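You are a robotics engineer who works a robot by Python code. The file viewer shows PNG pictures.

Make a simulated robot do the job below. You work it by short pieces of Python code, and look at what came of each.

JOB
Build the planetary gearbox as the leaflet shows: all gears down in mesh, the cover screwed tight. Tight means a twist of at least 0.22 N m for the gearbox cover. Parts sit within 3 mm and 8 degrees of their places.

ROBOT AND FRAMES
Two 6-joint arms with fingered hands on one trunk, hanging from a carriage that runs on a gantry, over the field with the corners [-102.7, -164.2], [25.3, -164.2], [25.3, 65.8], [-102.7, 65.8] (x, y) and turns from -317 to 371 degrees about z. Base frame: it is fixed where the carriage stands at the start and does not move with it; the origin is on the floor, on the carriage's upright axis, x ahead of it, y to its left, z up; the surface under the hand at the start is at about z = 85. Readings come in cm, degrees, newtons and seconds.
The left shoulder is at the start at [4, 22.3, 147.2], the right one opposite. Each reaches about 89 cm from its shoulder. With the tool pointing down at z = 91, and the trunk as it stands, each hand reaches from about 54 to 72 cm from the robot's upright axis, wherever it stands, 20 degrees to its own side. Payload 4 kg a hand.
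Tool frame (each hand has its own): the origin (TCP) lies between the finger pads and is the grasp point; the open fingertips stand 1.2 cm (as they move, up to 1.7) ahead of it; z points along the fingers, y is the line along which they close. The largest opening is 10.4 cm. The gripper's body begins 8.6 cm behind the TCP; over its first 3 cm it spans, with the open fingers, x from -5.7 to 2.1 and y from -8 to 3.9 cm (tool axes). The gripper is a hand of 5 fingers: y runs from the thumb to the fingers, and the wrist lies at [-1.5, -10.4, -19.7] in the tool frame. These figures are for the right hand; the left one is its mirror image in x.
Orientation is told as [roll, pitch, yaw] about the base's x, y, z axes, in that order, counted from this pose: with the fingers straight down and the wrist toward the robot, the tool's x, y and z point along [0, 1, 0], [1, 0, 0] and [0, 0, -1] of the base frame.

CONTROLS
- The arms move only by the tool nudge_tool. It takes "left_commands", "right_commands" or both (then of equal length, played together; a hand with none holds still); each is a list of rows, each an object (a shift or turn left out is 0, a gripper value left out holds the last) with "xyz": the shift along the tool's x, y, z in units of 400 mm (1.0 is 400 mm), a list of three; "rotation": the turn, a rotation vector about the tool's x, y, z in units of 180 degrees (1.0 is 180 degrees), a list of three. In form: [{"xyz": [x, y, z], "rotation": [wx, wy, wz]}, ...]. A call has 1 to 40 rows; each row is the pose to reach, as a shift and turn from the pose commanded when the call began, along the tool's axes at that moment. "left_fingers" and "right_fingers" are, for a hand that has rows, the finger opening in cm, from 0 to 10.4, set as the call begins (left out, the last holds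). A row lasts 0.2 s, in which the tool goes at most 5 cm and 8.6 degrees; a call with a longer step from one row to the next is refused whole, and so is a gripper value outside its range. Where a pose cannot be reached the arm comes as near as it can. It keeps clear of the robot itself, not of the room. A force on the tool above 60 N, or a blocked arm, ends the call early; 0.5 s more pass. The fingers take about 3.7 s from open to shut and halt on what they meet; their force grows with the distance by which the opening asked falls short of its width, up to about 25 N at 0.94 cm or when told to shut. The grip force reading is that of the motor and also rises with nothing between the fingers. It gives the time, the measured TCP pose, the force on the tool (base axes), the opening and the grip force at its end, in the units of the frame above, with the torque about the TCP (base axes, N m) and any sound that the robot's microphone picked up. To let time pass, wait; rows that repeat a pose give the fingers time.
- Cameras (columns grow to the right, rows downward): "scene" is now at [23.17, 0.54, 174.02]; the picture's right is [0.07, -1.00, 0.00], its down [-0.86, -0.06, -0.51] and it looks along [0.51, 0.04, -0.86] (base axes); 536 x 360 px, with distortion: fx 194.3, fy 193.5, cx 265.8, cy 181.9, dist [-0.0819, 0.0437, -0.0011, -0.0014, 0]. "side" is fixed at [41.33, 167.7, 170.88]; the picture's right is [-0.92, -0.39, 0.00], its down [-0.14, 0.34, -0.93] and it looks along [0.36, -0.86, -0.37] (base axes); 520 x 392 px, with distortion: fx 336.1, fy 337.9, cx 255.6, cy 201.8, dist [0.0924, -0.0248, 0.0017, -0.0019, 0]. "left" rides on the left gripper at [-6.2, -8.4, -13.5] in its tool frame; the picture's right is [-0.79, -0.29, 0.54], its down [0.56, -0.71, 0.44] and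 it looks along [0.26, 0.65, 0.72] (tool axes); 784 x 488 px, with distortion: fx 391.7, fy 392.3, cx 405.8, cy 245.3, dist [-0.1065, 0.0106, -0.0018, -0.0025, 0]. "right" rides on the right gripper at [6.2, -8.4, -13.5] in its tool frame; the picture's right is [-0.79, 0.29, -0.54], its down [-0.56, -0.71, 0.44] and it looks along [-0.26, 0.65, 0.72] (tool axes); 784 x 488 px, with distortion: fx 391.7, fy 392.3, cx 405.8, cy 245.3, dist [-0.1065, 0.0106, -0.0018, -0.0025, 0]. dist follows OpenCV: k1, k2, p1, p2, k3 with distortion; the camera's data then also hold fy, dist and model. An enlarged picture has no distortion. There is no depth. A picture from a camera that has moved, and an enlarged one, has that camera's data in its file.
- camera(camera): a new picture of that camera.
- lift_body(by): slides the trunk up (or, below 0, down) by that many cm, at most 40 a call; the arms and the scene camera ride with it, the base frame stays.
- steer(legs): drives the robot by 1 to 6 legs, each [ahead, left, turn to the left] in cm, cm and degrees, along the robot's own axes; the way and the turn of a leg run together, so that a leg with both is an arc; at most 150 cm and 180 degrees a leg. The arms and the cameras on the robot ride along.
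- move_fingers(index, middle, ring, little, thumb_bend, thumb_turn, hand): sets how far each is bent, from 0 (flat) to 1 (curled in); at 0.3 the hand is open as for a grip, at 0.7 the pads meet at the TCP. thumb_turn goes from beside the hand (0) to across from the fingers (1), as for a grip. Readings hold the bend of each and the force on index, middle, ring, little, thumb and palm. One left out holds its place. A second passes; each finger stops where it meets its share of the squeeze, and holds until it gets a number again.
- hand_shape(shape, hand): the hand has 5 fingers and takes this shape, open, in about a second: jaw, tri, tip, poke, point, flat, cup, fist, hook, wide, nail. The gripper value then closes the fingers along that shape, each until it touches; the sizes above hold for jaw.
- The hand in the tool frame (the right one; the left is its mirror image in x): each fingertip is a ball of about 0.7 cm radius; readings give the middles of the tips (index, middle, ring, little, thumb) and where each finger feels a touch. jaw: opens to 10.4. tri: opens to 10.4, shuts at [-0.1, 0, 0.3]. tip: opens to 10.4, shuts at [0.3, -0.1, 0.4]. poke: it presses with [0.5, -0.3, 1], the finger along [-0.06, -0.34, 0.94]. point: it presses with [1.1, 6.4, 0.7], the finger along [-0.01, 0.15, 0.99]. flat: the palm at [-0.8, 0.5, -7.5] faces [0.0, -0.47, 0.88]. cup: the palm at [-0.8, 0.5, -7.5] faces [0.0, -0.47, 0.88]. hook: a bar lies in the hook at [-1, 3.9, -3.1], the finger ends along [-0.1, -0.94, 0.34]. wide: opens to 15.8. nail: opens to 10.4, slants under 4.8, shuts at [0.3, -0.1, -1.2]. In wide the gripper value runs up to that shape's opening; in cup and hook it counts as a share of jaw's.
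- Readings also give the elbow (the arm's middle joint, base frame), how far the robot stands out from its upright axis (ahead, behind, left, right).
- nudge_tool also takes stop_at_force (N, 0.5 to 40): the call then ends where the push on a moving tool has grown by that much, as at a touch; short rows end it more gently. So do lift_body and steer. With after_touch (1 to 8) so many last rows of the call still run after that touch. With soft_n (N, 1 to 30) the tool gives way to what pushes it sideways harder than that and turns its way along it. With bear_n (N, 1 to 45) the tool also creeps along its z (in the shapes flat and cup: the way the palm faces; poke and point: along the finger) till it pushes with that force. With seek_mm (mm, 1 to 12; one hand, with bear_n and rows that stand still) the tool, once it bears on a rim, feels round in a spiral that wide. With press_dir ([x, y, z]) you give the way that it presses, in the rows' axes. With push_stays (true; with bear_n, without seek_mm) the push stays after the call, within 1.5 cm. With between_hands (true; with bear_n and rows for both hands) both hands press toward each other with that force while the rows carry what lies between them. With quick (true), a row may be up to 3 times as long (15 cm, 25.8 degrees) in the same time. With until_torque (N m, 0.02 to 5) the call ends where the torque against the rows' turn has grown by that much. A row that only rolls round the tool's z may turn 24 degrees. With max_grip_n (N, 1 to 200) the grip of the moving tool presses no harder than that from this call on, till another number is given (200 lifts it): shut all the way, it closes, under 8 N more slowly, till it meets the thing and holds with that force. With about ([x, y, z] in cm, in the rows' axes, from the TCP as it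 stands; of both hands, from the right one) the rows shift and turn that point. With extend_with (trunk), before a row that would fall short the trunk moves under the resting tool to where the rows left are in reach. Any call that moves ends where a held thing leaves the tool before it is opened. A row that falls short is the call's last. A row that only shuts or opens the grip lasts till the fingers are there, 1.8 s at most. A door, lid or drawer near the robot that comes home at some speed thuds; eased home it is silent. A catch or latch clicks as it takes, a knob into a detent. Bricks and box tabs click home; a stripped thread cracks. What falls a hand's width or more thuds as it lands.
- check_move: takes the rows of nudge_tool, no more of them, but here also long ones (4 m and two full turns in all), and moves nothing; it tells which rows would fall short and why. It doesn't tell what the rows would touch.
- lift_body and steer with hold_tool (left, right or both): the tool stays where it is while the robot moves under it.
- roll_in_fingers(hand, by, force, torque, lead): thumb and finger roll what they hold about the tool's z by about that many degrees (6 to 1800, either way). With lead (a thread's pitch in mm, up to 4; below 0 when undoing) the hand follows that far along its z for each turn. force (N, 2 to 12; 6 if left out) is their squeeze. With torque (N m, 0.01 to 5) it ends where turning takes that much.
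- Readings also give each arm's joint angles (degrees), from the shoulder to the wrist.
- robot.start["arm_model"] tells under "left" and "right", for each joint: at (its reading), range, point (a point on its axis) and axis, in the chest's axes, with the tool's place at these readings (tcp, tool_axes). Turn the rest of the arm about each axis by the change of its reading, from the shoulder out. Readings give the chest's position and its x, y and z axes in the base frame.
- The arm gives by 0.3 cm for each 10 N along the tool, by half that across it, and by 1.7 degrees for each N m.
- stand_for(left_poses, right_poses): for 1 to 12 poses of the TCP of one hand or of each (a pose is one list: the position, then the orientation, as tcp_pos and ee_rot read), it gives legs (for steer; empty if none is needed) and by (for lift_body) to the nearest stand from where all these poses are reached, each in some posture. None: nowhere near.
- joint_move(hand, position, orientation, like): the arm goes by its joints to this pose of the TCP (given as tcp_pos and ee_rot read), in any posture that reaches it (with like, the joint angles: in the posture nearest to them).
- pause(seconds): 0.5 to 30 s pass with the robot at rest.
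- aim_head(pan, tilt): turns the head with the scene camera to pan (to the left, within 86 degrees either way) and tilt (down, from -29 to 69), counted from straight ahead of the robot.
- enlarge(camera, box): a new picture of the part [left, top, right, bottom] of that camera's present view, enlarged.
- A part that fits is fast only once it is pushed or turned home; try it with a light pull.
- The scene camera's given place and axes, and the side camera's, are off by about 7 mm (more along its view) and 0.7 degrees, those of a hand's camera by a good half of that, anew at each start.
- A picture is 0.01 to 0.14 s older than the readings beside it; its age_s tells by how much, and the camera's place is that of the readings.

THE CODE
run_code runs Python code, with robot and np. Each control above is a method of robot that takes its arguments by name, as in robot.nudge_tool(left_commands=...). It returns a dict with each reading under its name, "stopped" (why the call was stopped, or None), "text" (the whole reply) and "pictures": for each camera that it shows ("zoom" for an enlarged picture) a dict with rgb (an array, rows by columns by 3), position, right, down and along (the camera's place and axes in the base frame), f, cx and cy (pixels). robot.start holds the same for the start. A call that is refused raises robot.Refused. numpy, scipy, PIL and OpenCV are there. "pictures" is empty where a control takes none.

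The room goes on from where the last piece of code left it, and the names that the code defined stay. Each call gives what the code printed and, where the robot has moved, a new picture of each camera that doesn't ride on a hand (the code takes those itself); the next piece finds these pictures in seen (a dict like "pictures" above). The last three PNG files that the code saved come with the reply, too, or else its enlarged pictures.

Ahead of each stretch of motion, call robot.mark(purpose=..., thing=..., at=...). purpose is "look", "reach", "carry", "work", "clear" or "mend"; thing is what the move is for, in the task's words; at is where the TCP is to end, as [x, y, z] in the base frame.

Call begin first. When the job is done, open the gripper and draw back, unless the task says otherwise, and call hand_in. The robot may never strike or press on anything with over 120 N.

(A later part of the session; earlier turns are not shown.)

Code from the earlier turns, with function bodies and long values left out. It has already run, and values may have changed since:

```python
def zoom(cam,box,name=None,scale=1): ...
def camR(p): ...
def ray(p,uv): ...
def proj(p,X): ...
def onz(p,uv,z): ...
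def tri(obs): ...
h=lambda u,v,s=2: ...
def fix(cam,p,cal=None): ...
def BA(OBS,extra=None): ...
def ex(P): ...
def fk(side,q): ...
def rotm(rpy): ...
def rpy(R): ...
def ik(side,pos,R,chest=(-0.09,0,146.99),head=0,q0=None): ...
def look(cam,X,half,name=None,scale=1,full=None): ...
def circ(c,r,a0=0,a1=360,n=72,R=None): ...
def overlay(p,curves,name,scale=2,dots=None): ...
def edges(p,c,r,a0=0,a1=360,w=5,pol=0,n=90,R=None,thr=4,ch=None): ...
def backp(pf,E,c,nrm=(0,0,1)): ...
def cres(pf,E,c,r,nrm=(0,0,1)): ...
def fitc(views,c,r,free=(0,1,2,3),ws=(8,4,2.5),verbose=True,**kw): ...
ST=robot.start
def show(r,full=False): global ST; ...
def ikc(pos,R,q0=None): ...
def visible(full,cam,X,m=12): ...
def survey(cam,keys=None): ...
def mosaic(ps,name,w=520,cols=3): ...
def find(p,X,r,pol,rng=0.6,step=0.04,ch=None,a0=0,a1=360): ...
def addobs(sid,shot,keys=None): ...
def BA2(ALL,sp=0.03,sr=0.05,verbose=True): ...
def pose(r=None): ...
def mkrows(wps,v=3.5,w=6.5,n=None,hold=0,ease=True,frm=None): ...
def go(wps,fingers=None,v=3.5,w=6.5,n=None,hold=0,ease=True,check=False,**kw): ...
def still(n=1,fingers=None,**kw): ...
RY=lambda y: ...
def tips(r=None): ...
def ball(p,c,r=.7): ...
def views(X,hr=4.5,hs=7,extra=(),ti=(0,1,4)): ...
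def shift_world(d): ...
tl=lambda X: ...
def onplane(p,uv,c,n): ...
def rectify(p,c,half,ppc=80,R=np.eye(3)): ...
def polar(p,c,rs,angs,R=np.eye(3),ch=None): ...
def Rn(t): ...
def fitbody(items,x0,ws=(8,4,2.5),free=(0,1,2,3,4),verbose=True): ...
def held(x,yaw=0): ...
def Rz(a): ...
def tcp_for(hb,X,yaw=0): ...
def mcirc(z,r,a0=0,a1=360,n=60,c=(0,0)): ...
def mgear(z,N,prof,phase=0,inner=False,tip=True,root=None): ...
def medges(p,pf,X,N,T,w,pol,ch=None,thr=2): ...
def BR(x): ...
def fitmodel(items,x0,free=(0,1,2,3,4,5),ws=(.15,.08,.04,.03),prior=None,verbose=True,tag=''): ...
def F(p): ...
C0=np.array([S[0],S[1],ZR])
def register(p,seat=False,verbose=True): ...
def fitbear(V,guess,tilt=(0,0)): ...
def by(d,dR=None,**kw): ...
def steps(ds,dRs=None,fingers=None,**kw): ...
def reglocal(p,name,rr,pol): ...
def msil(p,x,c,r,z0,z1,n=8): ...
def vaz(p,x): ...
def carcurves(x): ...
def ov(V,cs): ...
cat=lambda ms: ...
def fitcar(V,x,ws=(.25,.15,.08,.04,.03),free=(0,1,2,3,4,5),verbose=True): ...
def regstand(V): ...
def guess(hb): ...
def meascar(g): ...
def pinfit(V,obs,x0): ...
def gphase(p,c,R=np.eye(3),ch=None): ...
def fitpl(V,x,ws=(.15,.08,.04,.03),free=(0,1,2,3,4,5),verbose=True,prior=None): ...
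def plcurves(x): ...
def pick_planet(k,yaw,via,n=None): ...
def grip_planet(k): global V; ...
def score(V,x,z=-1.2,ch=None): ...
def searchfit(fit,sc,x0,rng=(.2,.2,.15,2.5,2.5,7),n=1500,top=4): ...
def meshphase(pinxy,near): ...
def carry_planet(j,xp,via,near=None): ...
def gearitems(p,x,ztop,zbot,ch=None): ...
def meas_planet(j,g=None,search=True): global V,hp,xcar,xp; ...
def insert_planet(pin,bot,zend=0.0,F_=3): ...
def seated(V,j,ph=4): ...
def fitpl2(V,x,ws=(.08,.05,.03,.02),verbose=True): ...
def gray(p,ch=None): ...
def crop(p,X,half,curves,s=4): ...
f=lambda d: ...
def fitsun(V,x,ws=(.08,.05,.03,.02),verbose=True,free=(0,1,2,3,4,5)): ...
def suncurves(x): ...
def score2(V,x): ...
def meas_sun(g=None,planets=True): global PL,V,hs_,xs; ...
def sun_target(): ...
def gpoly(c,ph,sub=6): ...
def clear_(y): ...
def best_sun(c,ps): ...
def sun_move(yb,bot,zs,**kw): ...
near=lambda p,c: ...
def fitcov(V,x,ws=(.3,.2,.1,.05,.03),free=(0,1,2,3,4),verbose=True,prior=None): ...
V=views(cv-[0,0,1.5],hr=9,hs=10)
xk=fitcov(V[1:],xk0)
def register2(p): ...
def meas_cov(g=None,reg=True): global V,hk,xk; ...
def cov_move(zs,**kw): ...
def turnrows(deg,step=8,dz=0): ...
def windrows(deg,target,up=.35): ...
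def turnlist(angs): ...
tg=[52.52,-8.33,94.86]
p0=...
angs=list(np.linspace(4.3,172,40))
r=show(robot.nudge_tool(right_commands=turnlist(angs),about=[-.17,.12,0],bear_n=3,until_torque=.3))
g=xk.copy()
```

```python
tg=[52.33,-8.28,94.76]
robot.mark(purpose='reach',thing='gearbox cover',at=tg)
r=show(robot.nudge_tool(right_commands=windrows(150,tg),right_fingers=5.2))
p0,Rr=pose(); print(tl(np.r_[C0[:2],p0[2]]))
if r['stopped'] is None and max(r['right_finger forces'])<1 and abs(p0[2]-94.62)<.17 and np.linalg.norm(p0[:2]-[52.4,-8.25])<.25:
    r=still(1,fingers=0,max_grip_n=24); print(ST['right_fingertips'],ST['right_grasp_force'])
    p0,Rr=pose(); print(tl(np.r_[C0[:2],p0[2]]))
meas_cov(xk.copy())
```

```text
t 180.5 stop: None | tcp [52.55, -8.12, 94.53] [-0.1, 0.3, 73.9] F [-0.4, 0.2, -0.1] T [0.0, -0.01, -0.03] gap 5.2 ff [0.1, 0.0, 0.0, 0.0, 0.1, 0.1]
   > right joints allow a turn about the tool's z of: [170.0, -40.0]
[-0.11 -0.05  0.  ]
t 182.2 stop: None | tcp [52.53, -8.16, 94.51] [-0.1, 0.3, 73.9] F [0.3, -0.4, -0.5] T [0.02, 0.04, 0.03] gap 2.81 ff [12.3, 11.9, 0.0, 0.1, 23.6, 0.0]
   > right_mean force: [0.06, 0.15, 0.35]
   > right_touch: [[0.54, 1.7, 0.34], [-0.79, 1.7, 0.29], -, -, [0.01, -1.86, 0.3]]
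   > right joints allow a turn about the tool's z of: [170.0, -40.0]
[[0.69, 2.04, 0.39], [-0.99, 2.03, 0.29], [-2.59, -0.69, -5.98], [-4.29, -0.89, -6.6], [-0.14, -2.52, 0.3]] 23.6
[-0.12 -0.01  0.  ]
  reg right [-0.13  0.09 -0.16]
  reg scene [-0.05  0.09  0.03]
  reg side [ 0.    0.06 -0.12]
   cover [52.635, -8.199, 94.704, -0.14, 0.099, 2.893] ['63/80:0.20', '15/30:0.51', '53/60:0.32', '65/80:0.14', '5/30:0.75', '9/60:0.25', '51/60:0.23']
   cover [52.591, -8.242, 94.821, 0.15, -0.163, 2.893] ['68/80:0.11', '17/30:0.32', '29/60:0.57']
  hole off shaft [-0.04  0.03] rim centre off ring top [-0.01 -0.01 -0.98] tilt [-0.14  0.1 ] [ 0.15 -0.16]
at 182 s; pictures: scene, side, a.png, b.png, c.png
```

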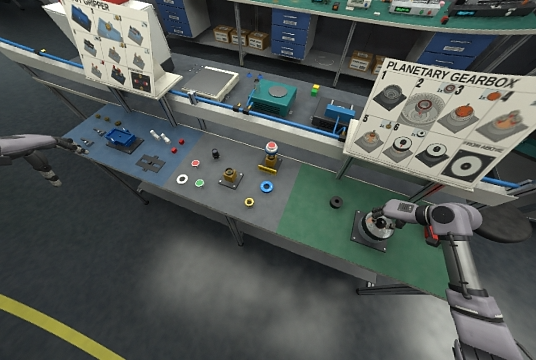

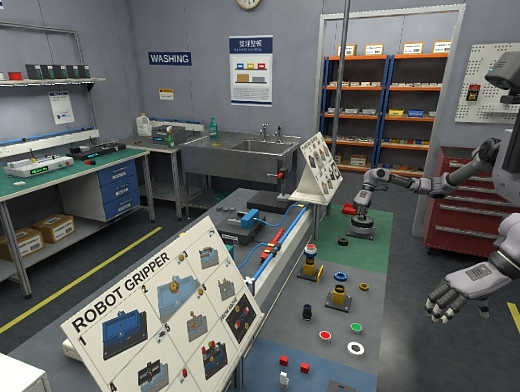

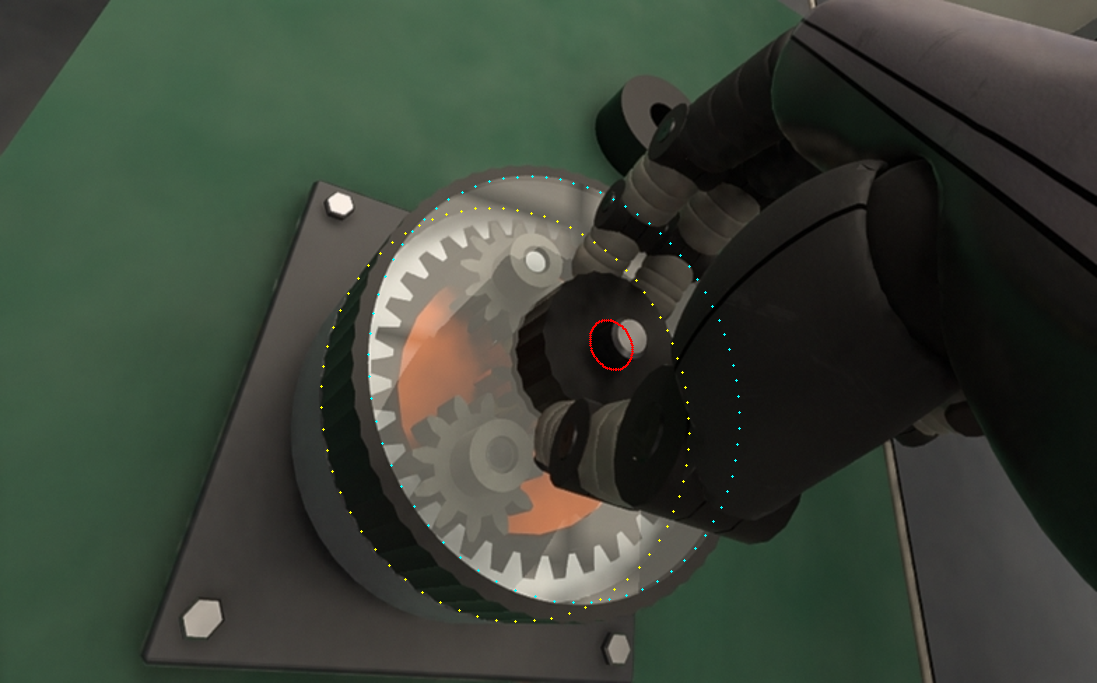

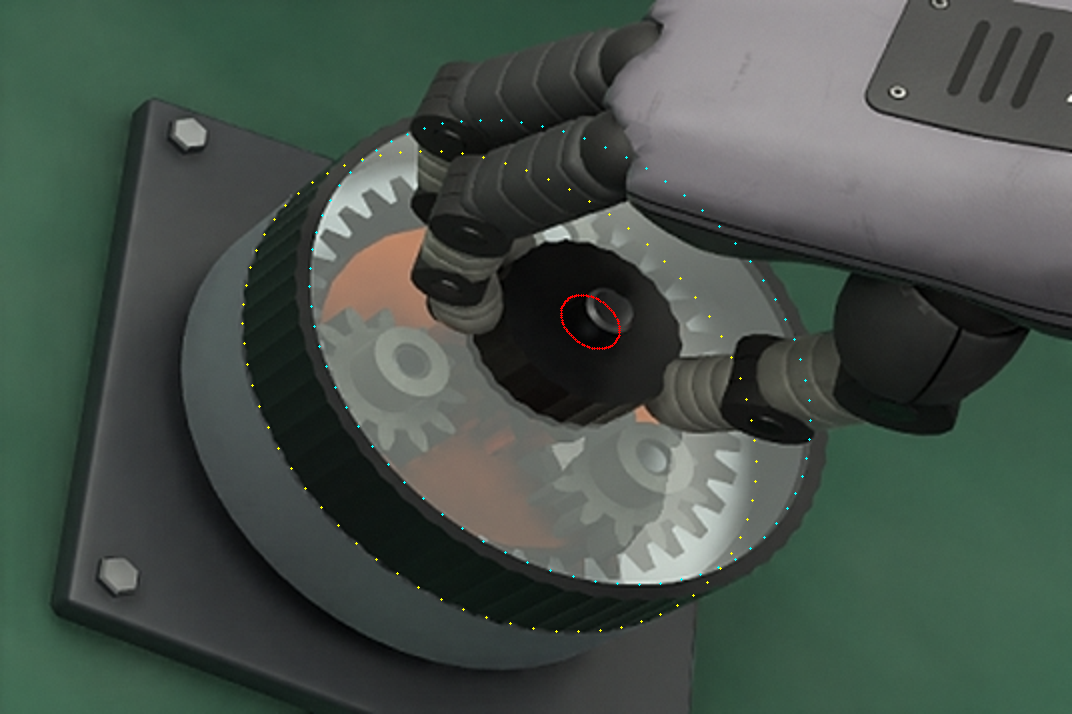

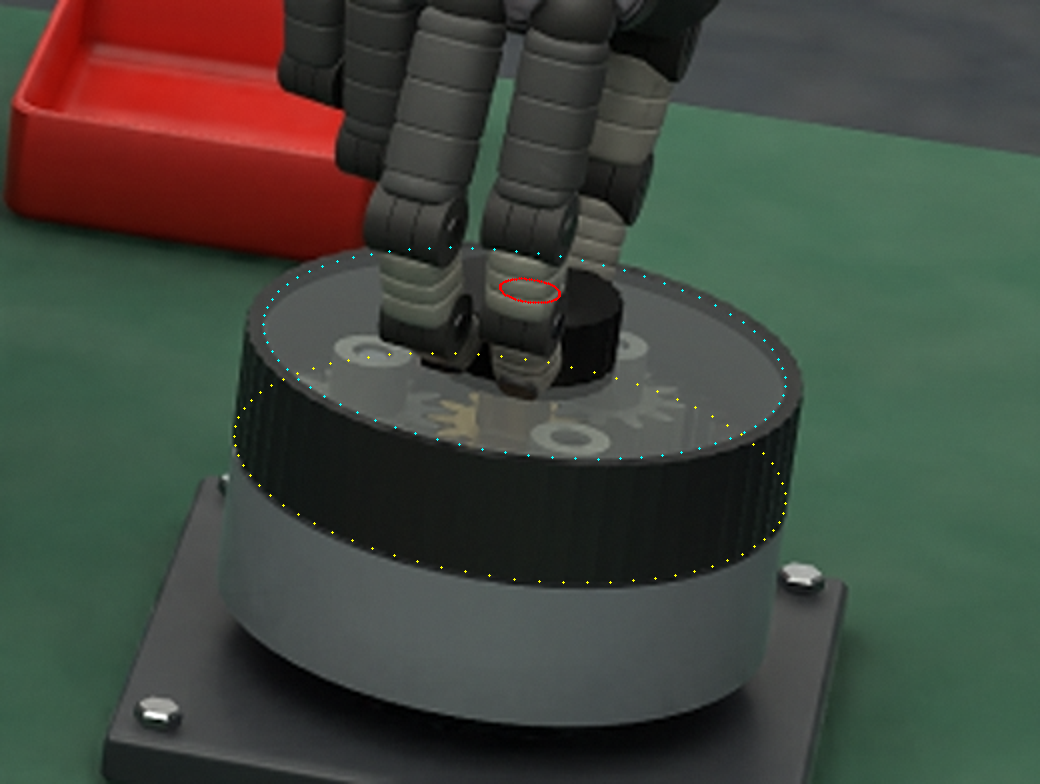

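```python
Vpre=V
angs=list(np.linspace(3.5,140,40))
robot.mark(purpose='work',thing='gearbox cover',at=[52.6,-8.0,94.45])
r=show(robot.nudge_tool(right_commands=turnlist(angs),about=[-.18,0,0],bear_n=3,until_torque=.3))
print(ST['right_fingertips'])
meas_cov(xk.copy())
```

```text
t 190.6 stop: None | tcp [52.73, -8.22, 94.58] [-0.3, -0.2, -65.9] F [-2.1, -2.6, 4.1] T [0.01, 0.05, 0.06] gap 2.73 ff [12.9, 13.6, 0.1, 0.0, 23.8, 0.0]
   > right_touch: [[0.59, 1.81, 0.39], [-0.86, 1.71, 0.43], -, -, [0.01, -1.81, 0.31]]
   > right joints allow a turn about the tool's z of: [30.0, -180.0]
[[0.69, 2.04, 0.39], [-1.01, 2.14, 0.46], [-2.69, -0.45, -6.53], [-4.23, -0.68, -7.14], [-0.09, -2.25, 0.29]]
  reg right [ 0.   -0.15 -0.08]
  reg scene [-0.05  0.09  0.02]
  reg side [ 0.04  0.06 -0.13]
   cover [52.671, -8.256, 94.557, 0.23, 0.128, 2.893] ['34/80:0.38', '15/30:0.24', '20/60:0.27', '59/80:0.24', '7/30:0.61', '52/60:0.32', '46/60:0.18']
   cover [52.657, -8.099, 94.798, -0.277, 0.067, 2.893] ['73/80:0.14', '14/30:0.22', '35/60:0.45']
  hole off shaft [-0.   -0.02] rim centre off ring top [ 0.02 -0.04 -1.13] tilt [0.23 0.13] [-0.28  0.07]
at 191 s; pictures: scene, side, a.png, b.png, c.png
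```

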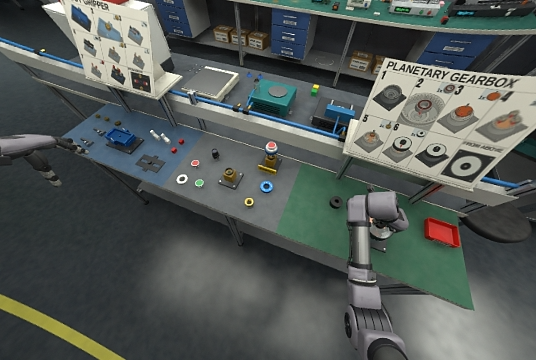

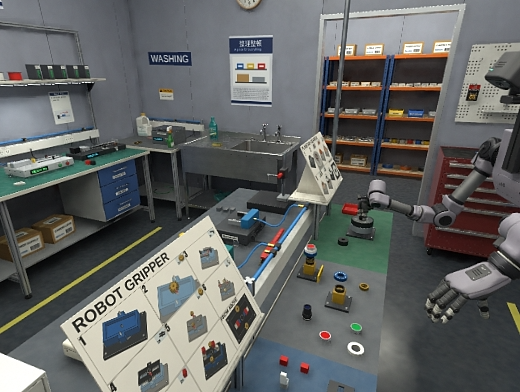

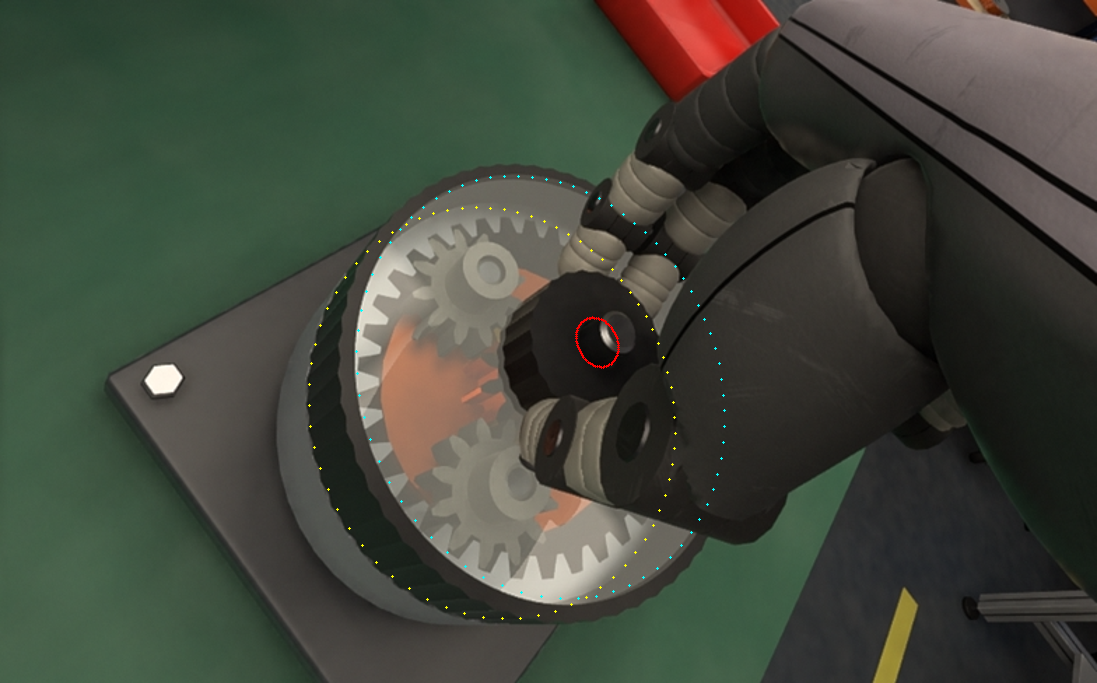

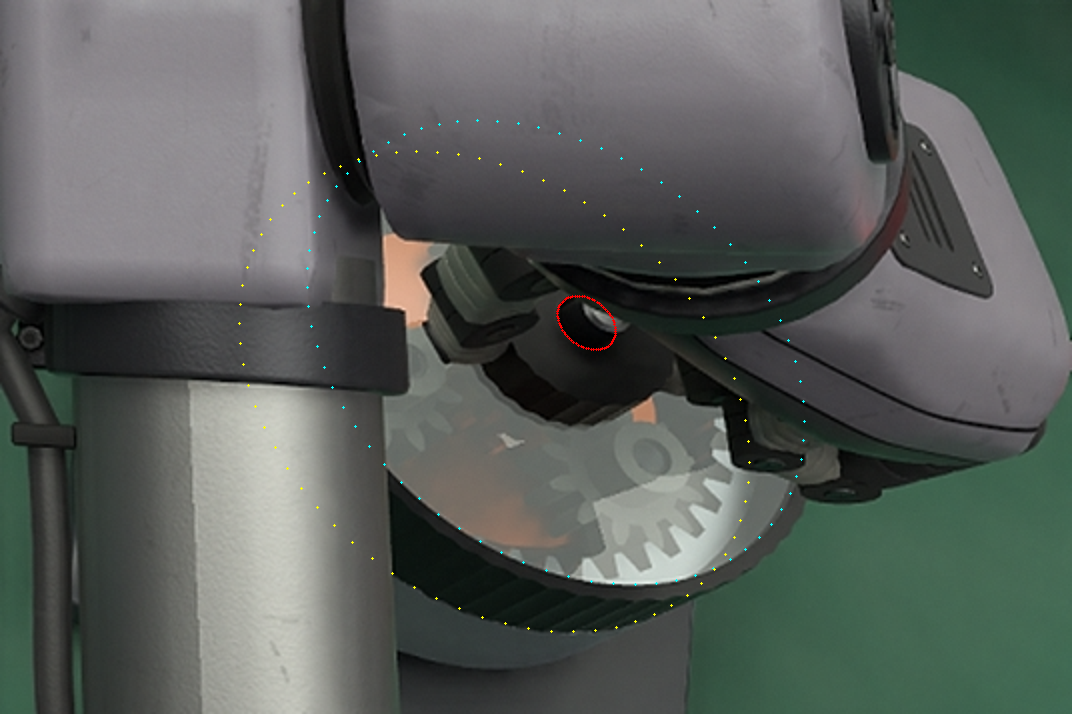

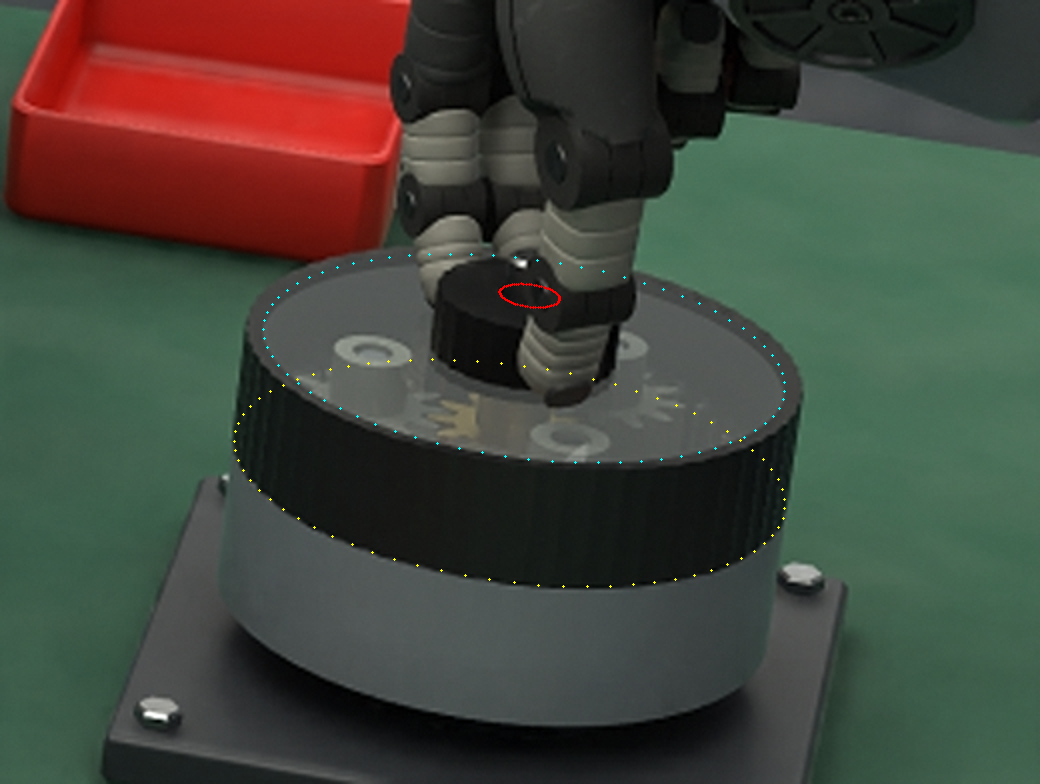

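```python
tg=[52.42,-8.35,94.66]
robot.mark(purpose='reach',thing='gearbox cover',at=tg)
r=show(robot.nudge_tool(right_commands=windrows(150,tg),right_fingers=5.2))
p0,Rr=pose(); print(tl(np.r_[C0[:2],p0[2]]))
ok=r['stopped'] is None and max(r['right_finger forces'])<1 and abs(p0[2]-94.52)<.19 and np.linalg.norm(p0[:2]-[52.45,-8.27])<.27
if ok:
    r=still(1,fingers=0,max_grip_n=24); print(ST['right_fingertips'],ST['right_grasp_force'])
    p0,Rr=pose(); c=tl(np.r_[C0[:2],p0[2]]); print(c)
    ff=r['right_finger forces']
    if min(ff[0],ff[1])>8 and np.linalg.norm(r['right_wrist_force'])<5:
        ab=.5*c+.5*np.array([-.25,.08,0]); ab[2]=0
        robot.mark(purpose='work',thing='gearbox cover',at=[52.6,-8.0,94.45])
        r=show(robot.nudge_tool(right_commands=turnlist(np.linspace(3.8,152,40)),about=ab.tolist(),bear_n=3,until_torque=.3))
        print(ST['right_fingertips'])
meas_cov(xk.copy())
```

```text
t 196.5 stop: None | tcp [52.64, -8.28, 94.53] [0.1, -0.1, 84.0] F [0.8, 0.9, 1.2] T [0.01, 0.02, 0.0] gap 5.19 ff [0.2, 0.8, 0.1, 0.1, 0.2, 0.0]
   > right_touch: [-, [-1.05, 3.19, 1.22], -, -, -]
   > right joints allow a turn about the tool's z of: [180.0, -30.0]
[0.01 0.08 0.  ]
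t 198.4 stop: None | tcp [52.63, -8.27, 94.53] [0.1, -0.1, 84.0] F [0.4, -0.4, 1.8] T [0.12, 0.04, -0.02] gap 2.76 ff [14.6, 11.0, 0.0, 0.1, 22.0, 0.0]
   > right_mean force: [0.02, 0.55, 1.76]
   > right_touch: [[0.75, 1.7, 0.57], [-0.83, 1.54, 0.31], -, -, [-0.02, -1.89, 0.32]]
   > right joints allow a turn about the tool's z of: [180.0, -30.0]
[[0.7, 2.15, 0.4], [-0.92, 1.98, 0.3], [-2.64, -0.69, -6.11], [-4.18, -0.89, -6.61], [-0.06, -2.42, 0.27]] 23.8
[-0.    0.07  0.  ]
t 202.9 stop: stopped in row 16 (right hand): the torque grew by the amount asked; the commanded pose is now the measured one | tcp [52.68, -7.97, 94.44] [0.2, 0.1, 25.9] F [2.2, -2.9, 0.3] T [0.01, -0.06, 0.35] gap 2.59 ff [13.3, 10.5, 0.1, 0.1, 23.6, 0.0]
   > right_touch: [[0.75, 1.72, 0.5], [-0.86, 1.62, 0.32], -, -, [-0.13, -1.83, 0.34]]
   > right joints allow a turn about the tool's z of: [120.0, -90.0]
   > stopped in row 16 (right hand): the torque grew by the amount asked; the commanded pose is now the measured one
[[0.7, 2.15, 0.4], [-0.98, 2.02, 0.4], [-2.76, -0.39, -6.56], [-4.3, -0.71, -7.0], [-0.2, -2.44, 0.33]]
  reg right [-0.01  0.08 -0.02]
  reg scene [-0.06  0.1   0.06]
  reg side [ 0.    0.06 -0.14]
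   cover [52.648, -8.199, 94.577, -0.145, -0.097, 2.893] ['65/80:0.34', '14/30:0.57', '50/60:0.32', '55/80:0.19', '19/30:0.28', '55/60:0.29', '56/60:0.31']
   cover [52.554, -8.179, 94.757, -0.202, -0.214, 2.893] ['68/80:0.14', '15/30:0.30', '29/60:0.45']
  hole off shaft [-0.02  0.03] rim centre off ring top [ 0.01 -0.01 -1.11] tilt [-0.14 -0.1 ] [-0.2  -0.21]
at 203 s; pictures: scene, side, a.png, b.png, c.png
```

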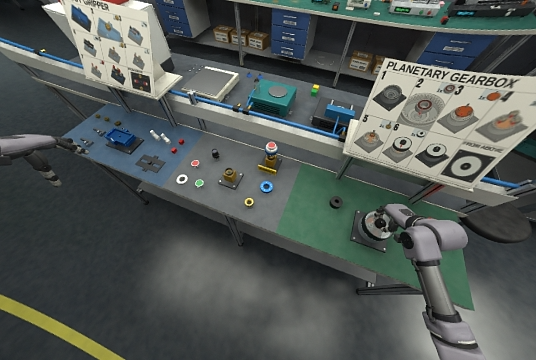

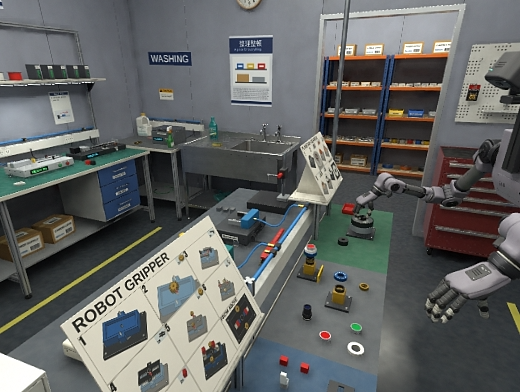

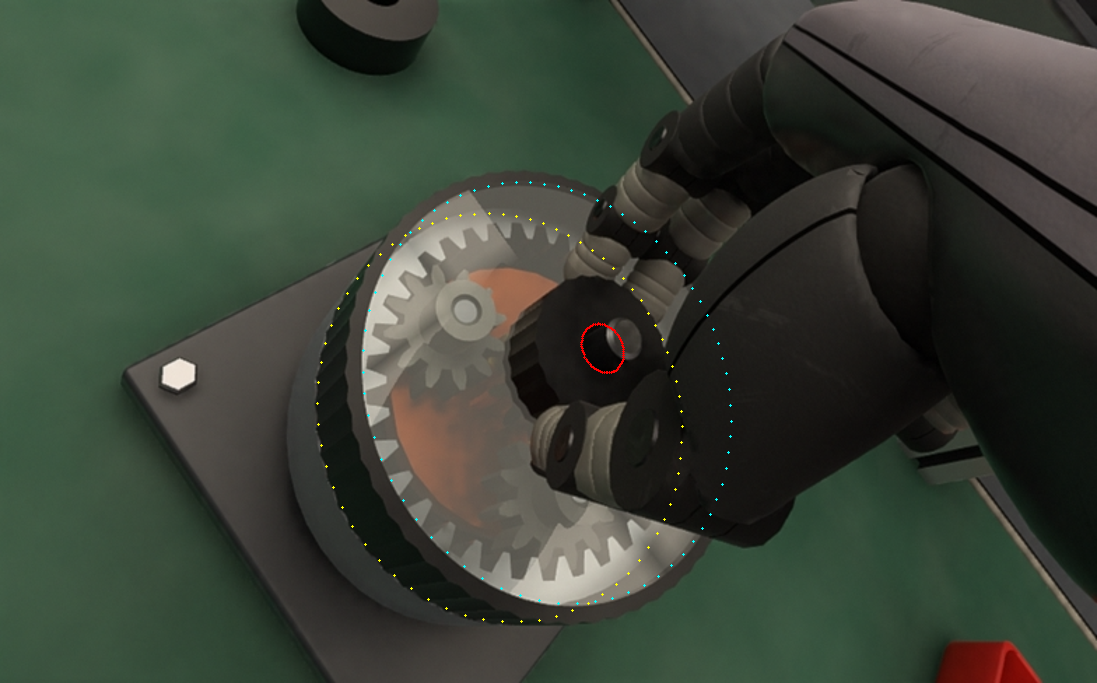

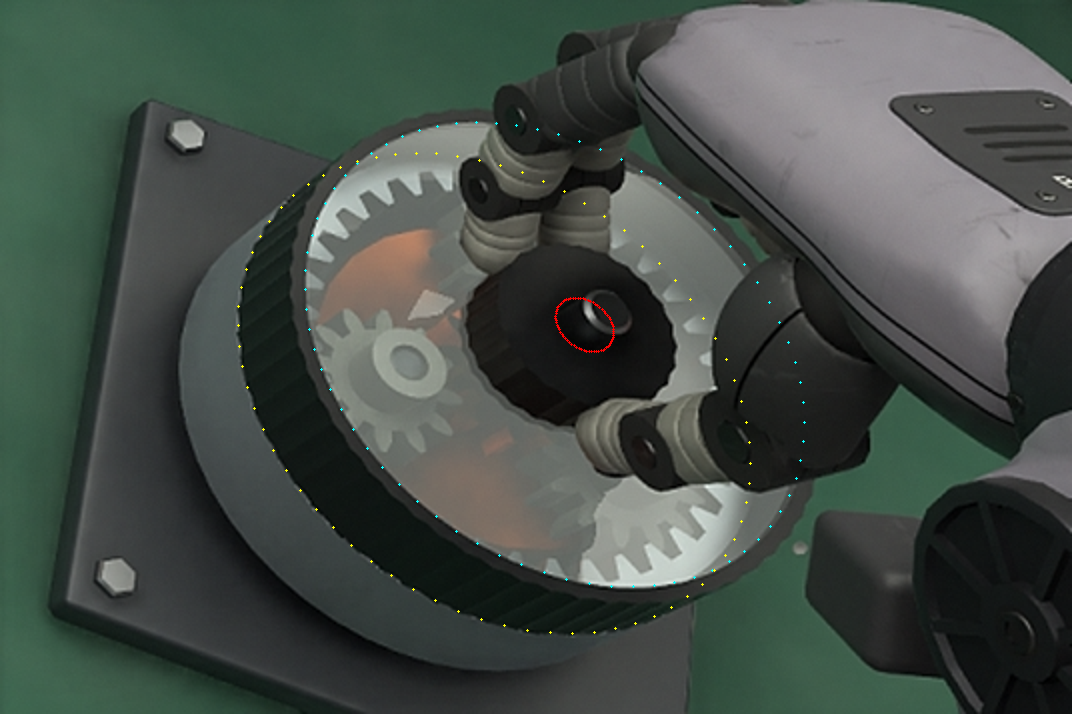

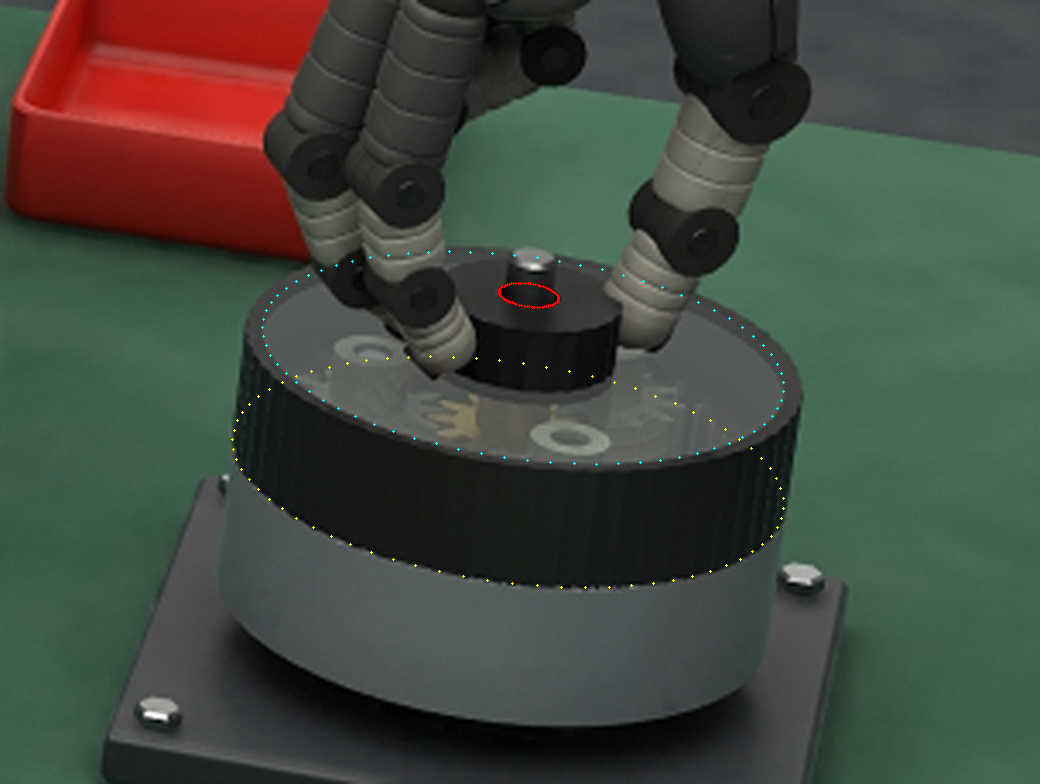

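```python
p0,Rr=pose(); end=np.array([44,-17,109.])
u=Rr.T@np.array([0,0,1.])
pre=[{'xyz':(u*z/40).tolist(),'rotation':[0,0,0]} for z in (0.02,.08,.2)]
rows=pre+mkrows([(p0+[0,0,4.5],None),(end,None)],v=3.0)
print(robot.check_move(right_commands=rows)['text'])
print(np.round([Rr@np.array(x['xyz'])*40 for x in rows],2))
robot.mark(purpose='clear',thing='gearbox cover',at=end.tolist())
r=show(robot.nudge_tool(right_commands=rows,right_fingers=6.5))
meas_cov(xk.copy())
```

```text
right hand would fall short: row 10, 11, 12, 13, 14 (row 10: the arm can't take that pose from this posture; short by 2.7 cm and 0.0 degrees; the last pose is in reach with the trunk moved by 20.0 cm; with extend_with the robot looks for a place from which the rows are in reach)
right fingertips at the last pose, as now bent (base frame): [[45.4, -15.5, 108.6], [46.1, -17.1, 108.6], [44.7, -19.7, 115.6], [45.1, -21.3, 116.1], [41.8, -18.3, 108.7]]
[[-0.    0.    0.02]
 [-0.    0.    0.08]
 [-0.    0.    0.2 ]
 [-0.    0.01  1.06]
 [-0.    0.01  2.63]
 [-0.   -0.    4.6 ]
 [-0.59 -0.61  6.65]
 [-1.75 -1.83  8.39]
 [-3.13 -3.26  9.88]
 [-4.54 -4.73 11.2 ]
 [-5.89 -6.12 12.34]
 [-7.08 -7.36 13.31]
 [-8.03 -8.36 14.06]
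 [-8.68 -9.03 14.56]]
t 206.6 stop: None | tcp [49.8, -10.99, 104.26] [0.1, 0.0, 25.6] F [-0.4, -0.3, 0.4] T [0.02, 0.01, -0.01] gap 6.48 ff [0.1, 0.0, 0.1, 0.1, 0.0, 0.0]
   > right hand out of reach, approached as far as the arm can: row 9 (row 9: the arm can't take that pose from this posture; short by 0.3 cm and 0.0 degrees)
   > right joints allow a turn about the tool's z of: [80.0, -20.0]
  reg right [-0.01  0.08  0.05]
  reg scene [-0.06  0.12  0.04]
  reg side [ 0.01  0.06 -0.14]
   cover [52.651, -8.195, 94.582, -0.149, -0.05, 2.893] ['65/80:0.36', '14/30:0.60', '52/60:0.32', '48/80:0.14', '22/30:0.35', '52/60:0.30', '57/60:0.32']
   cover [52.538, -8.212, 94.813, -0.008, -0.228, 2.893] ['76/80:0.10', '14/30:0.62', '31/60:0.30']
  hole off shaft [-0.02  0.03] rim centre off ring top [ 0.01 -0.01 -1.1 ] tilt [-0.15 -0.05] [-0.01 -0.23]
at 207 s; pictures: scene, side, a.png, b.png, c.png
```

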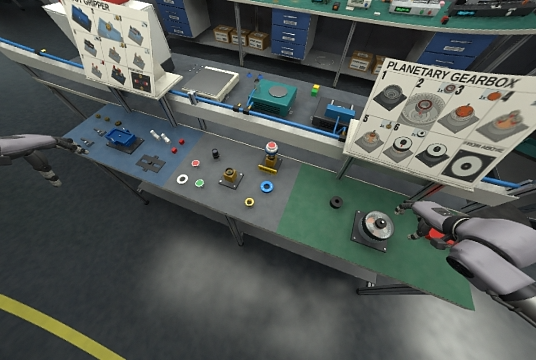

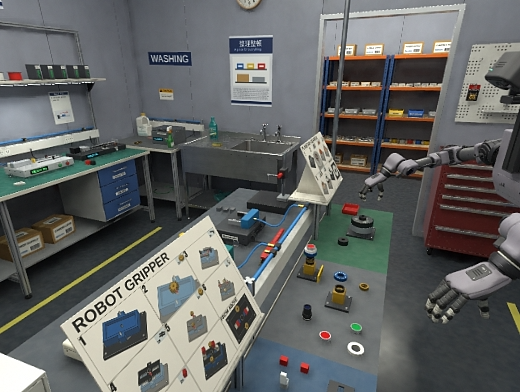

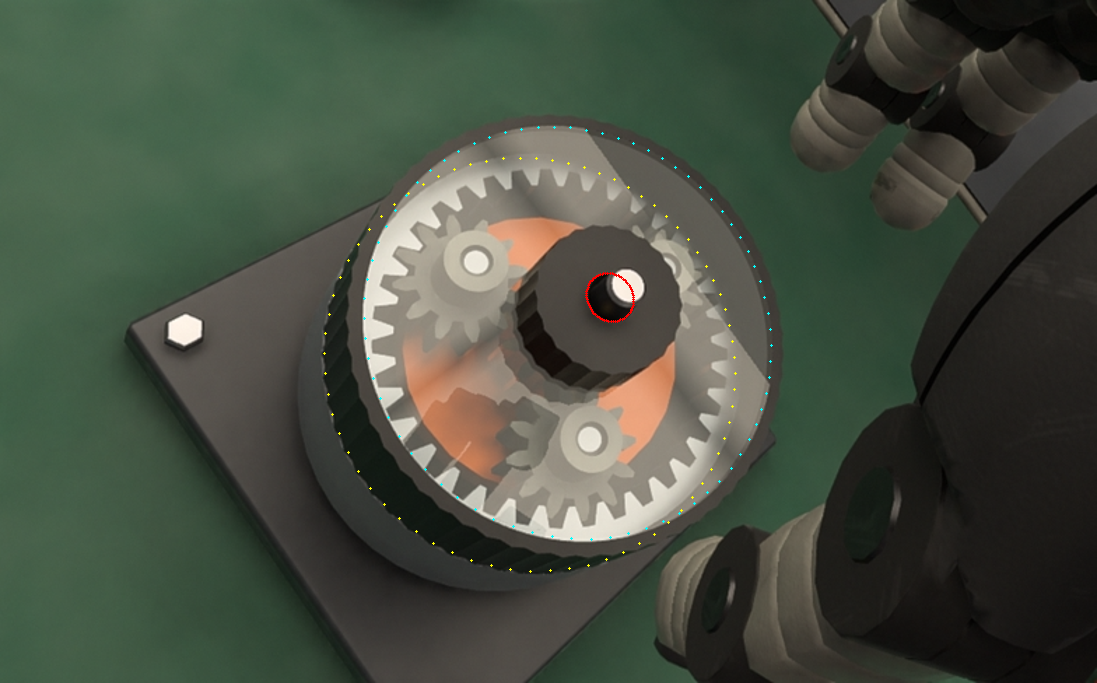

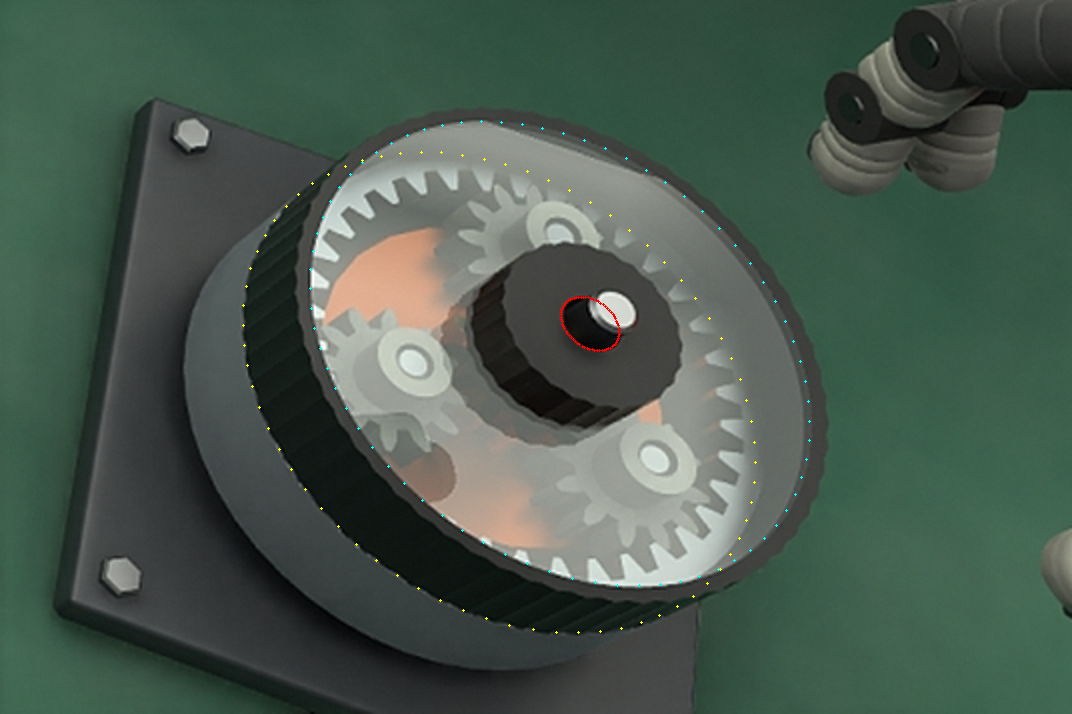

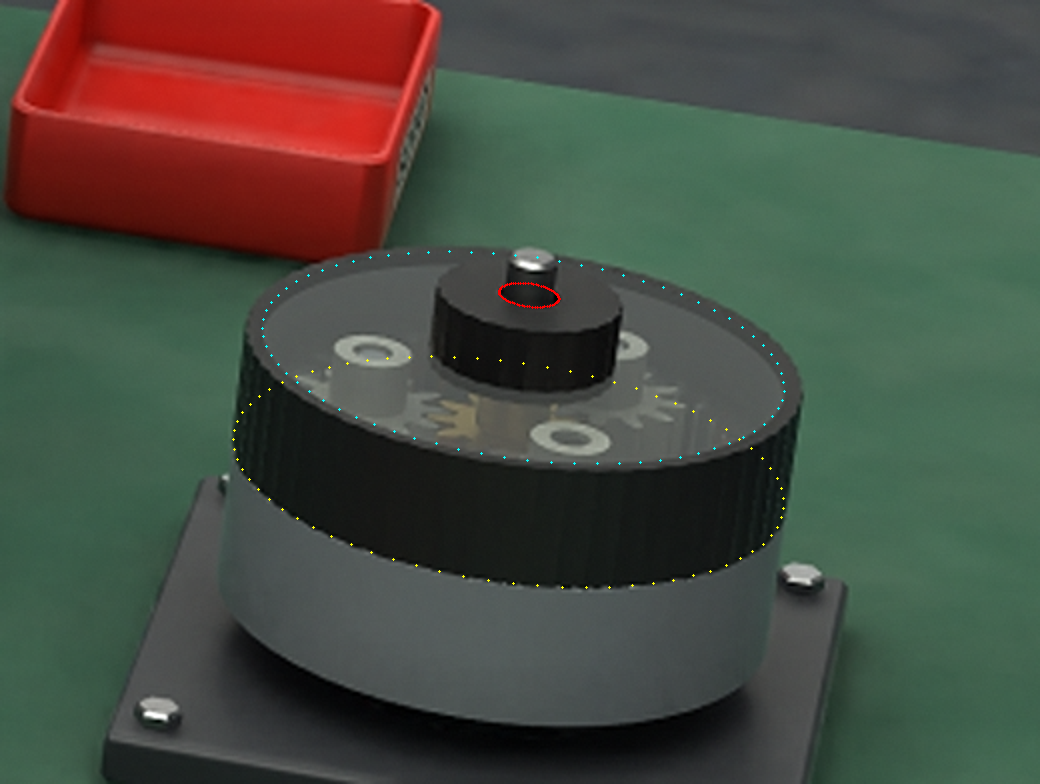

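```python
p=robot.enlarge(camera='scene',box=[345,55,536,190])['pictures']['zoom']
from PIL import Image
Image.fromarray(p['rgb']).resize((1340,int(1340*p['rgb'].shape[0]/p['rgb'].shape[1])),Image.LANCZOS).save('a.png')
p0,Rr=pose()
robot.mark(purpose='clear',thing='gearbox cover',at=(p0+[0,0,8]).tolist())
r=show(robot.lift_body(by=8))
for cam,nm in (('scene','b'),('side','c')):
    q=look(cam,C0,24); Image.fromarray(q['rgb']).resize((q['rgb'].shape[1]*2,q['rgb'].shape[0]*2),Image.LANCZOS).save(nm+'.png')
```

```text
t 208.1 stop: None | tcp [49.74, -11.15, 112.19] [0.1, 0.0, 25.6] F [0.0, 0.1, 0.7] T [0.01, 0.03, -0.03] gap 6.48 ff [0.1, 0.1, 0.0, 0.1, 0.0, 0.1]
at 208 s; pictures: scene, side, a.png, b.png, c.png
```

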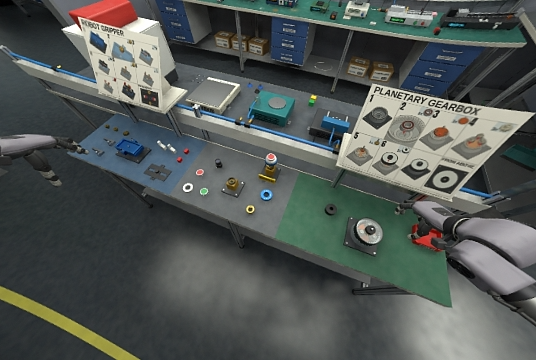

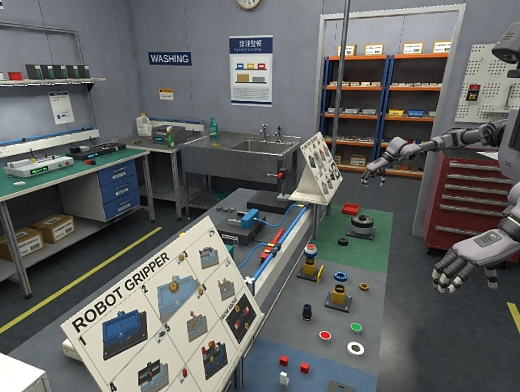

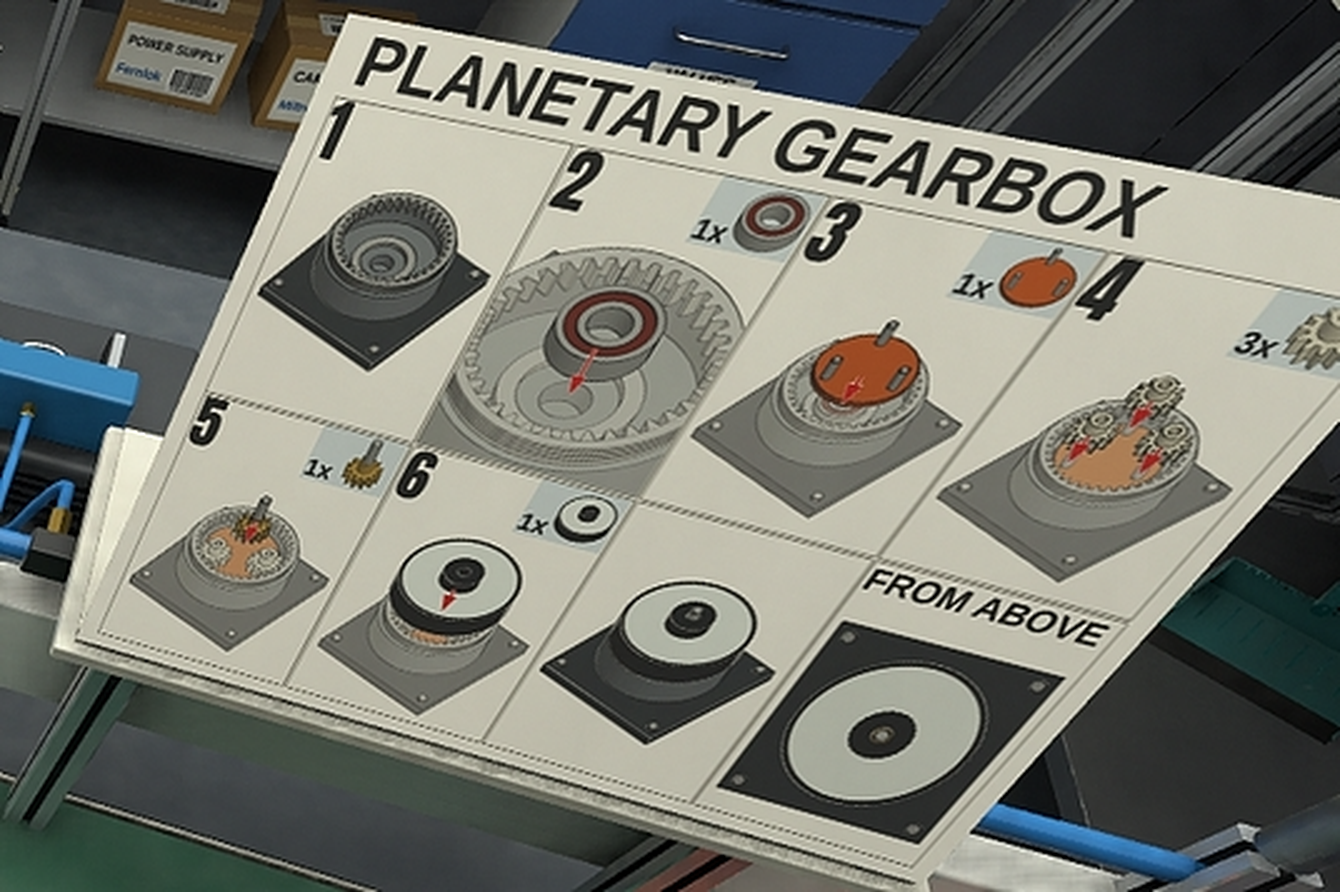

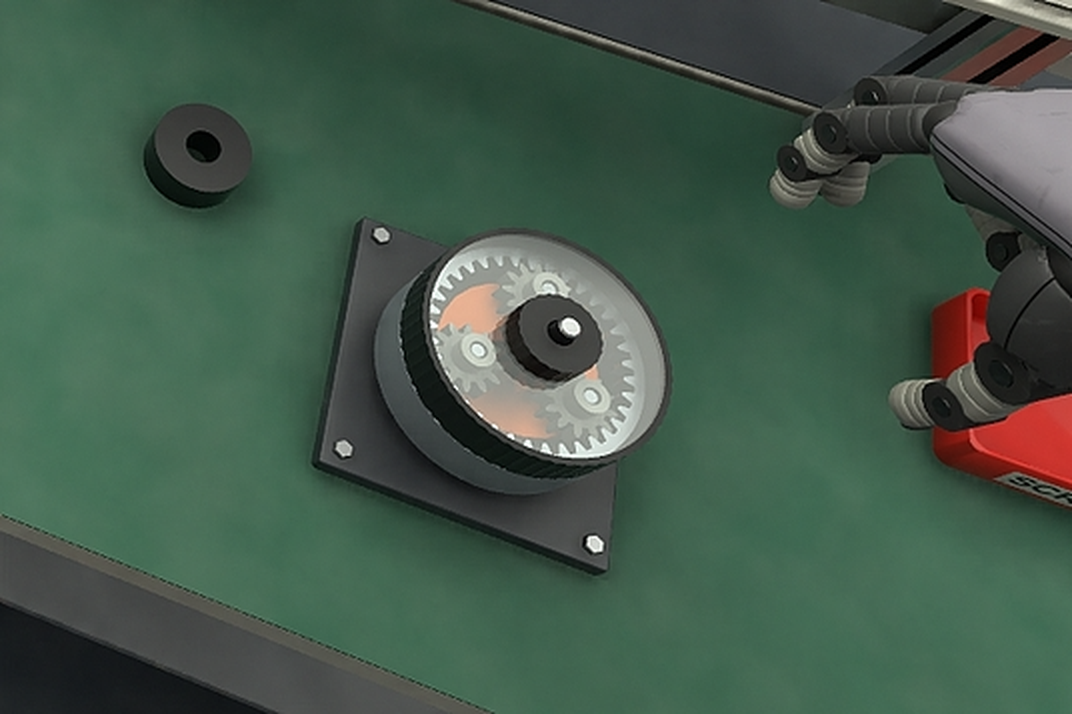

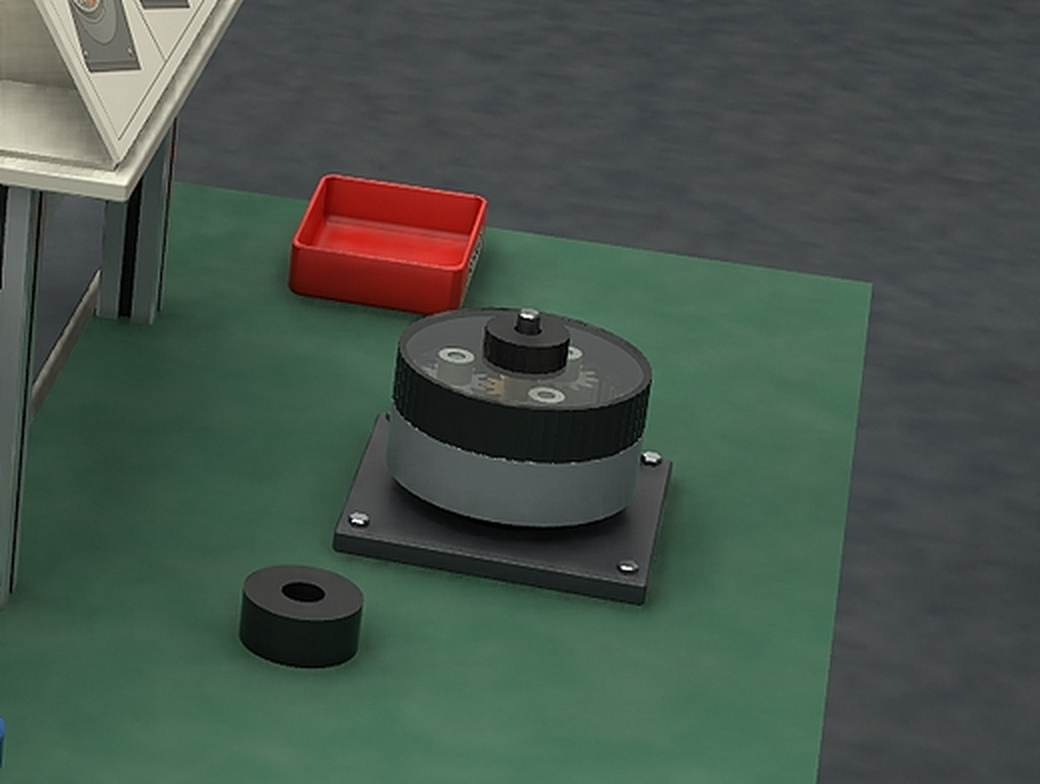

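Request:
hand_in()

```text
Handed in.
```

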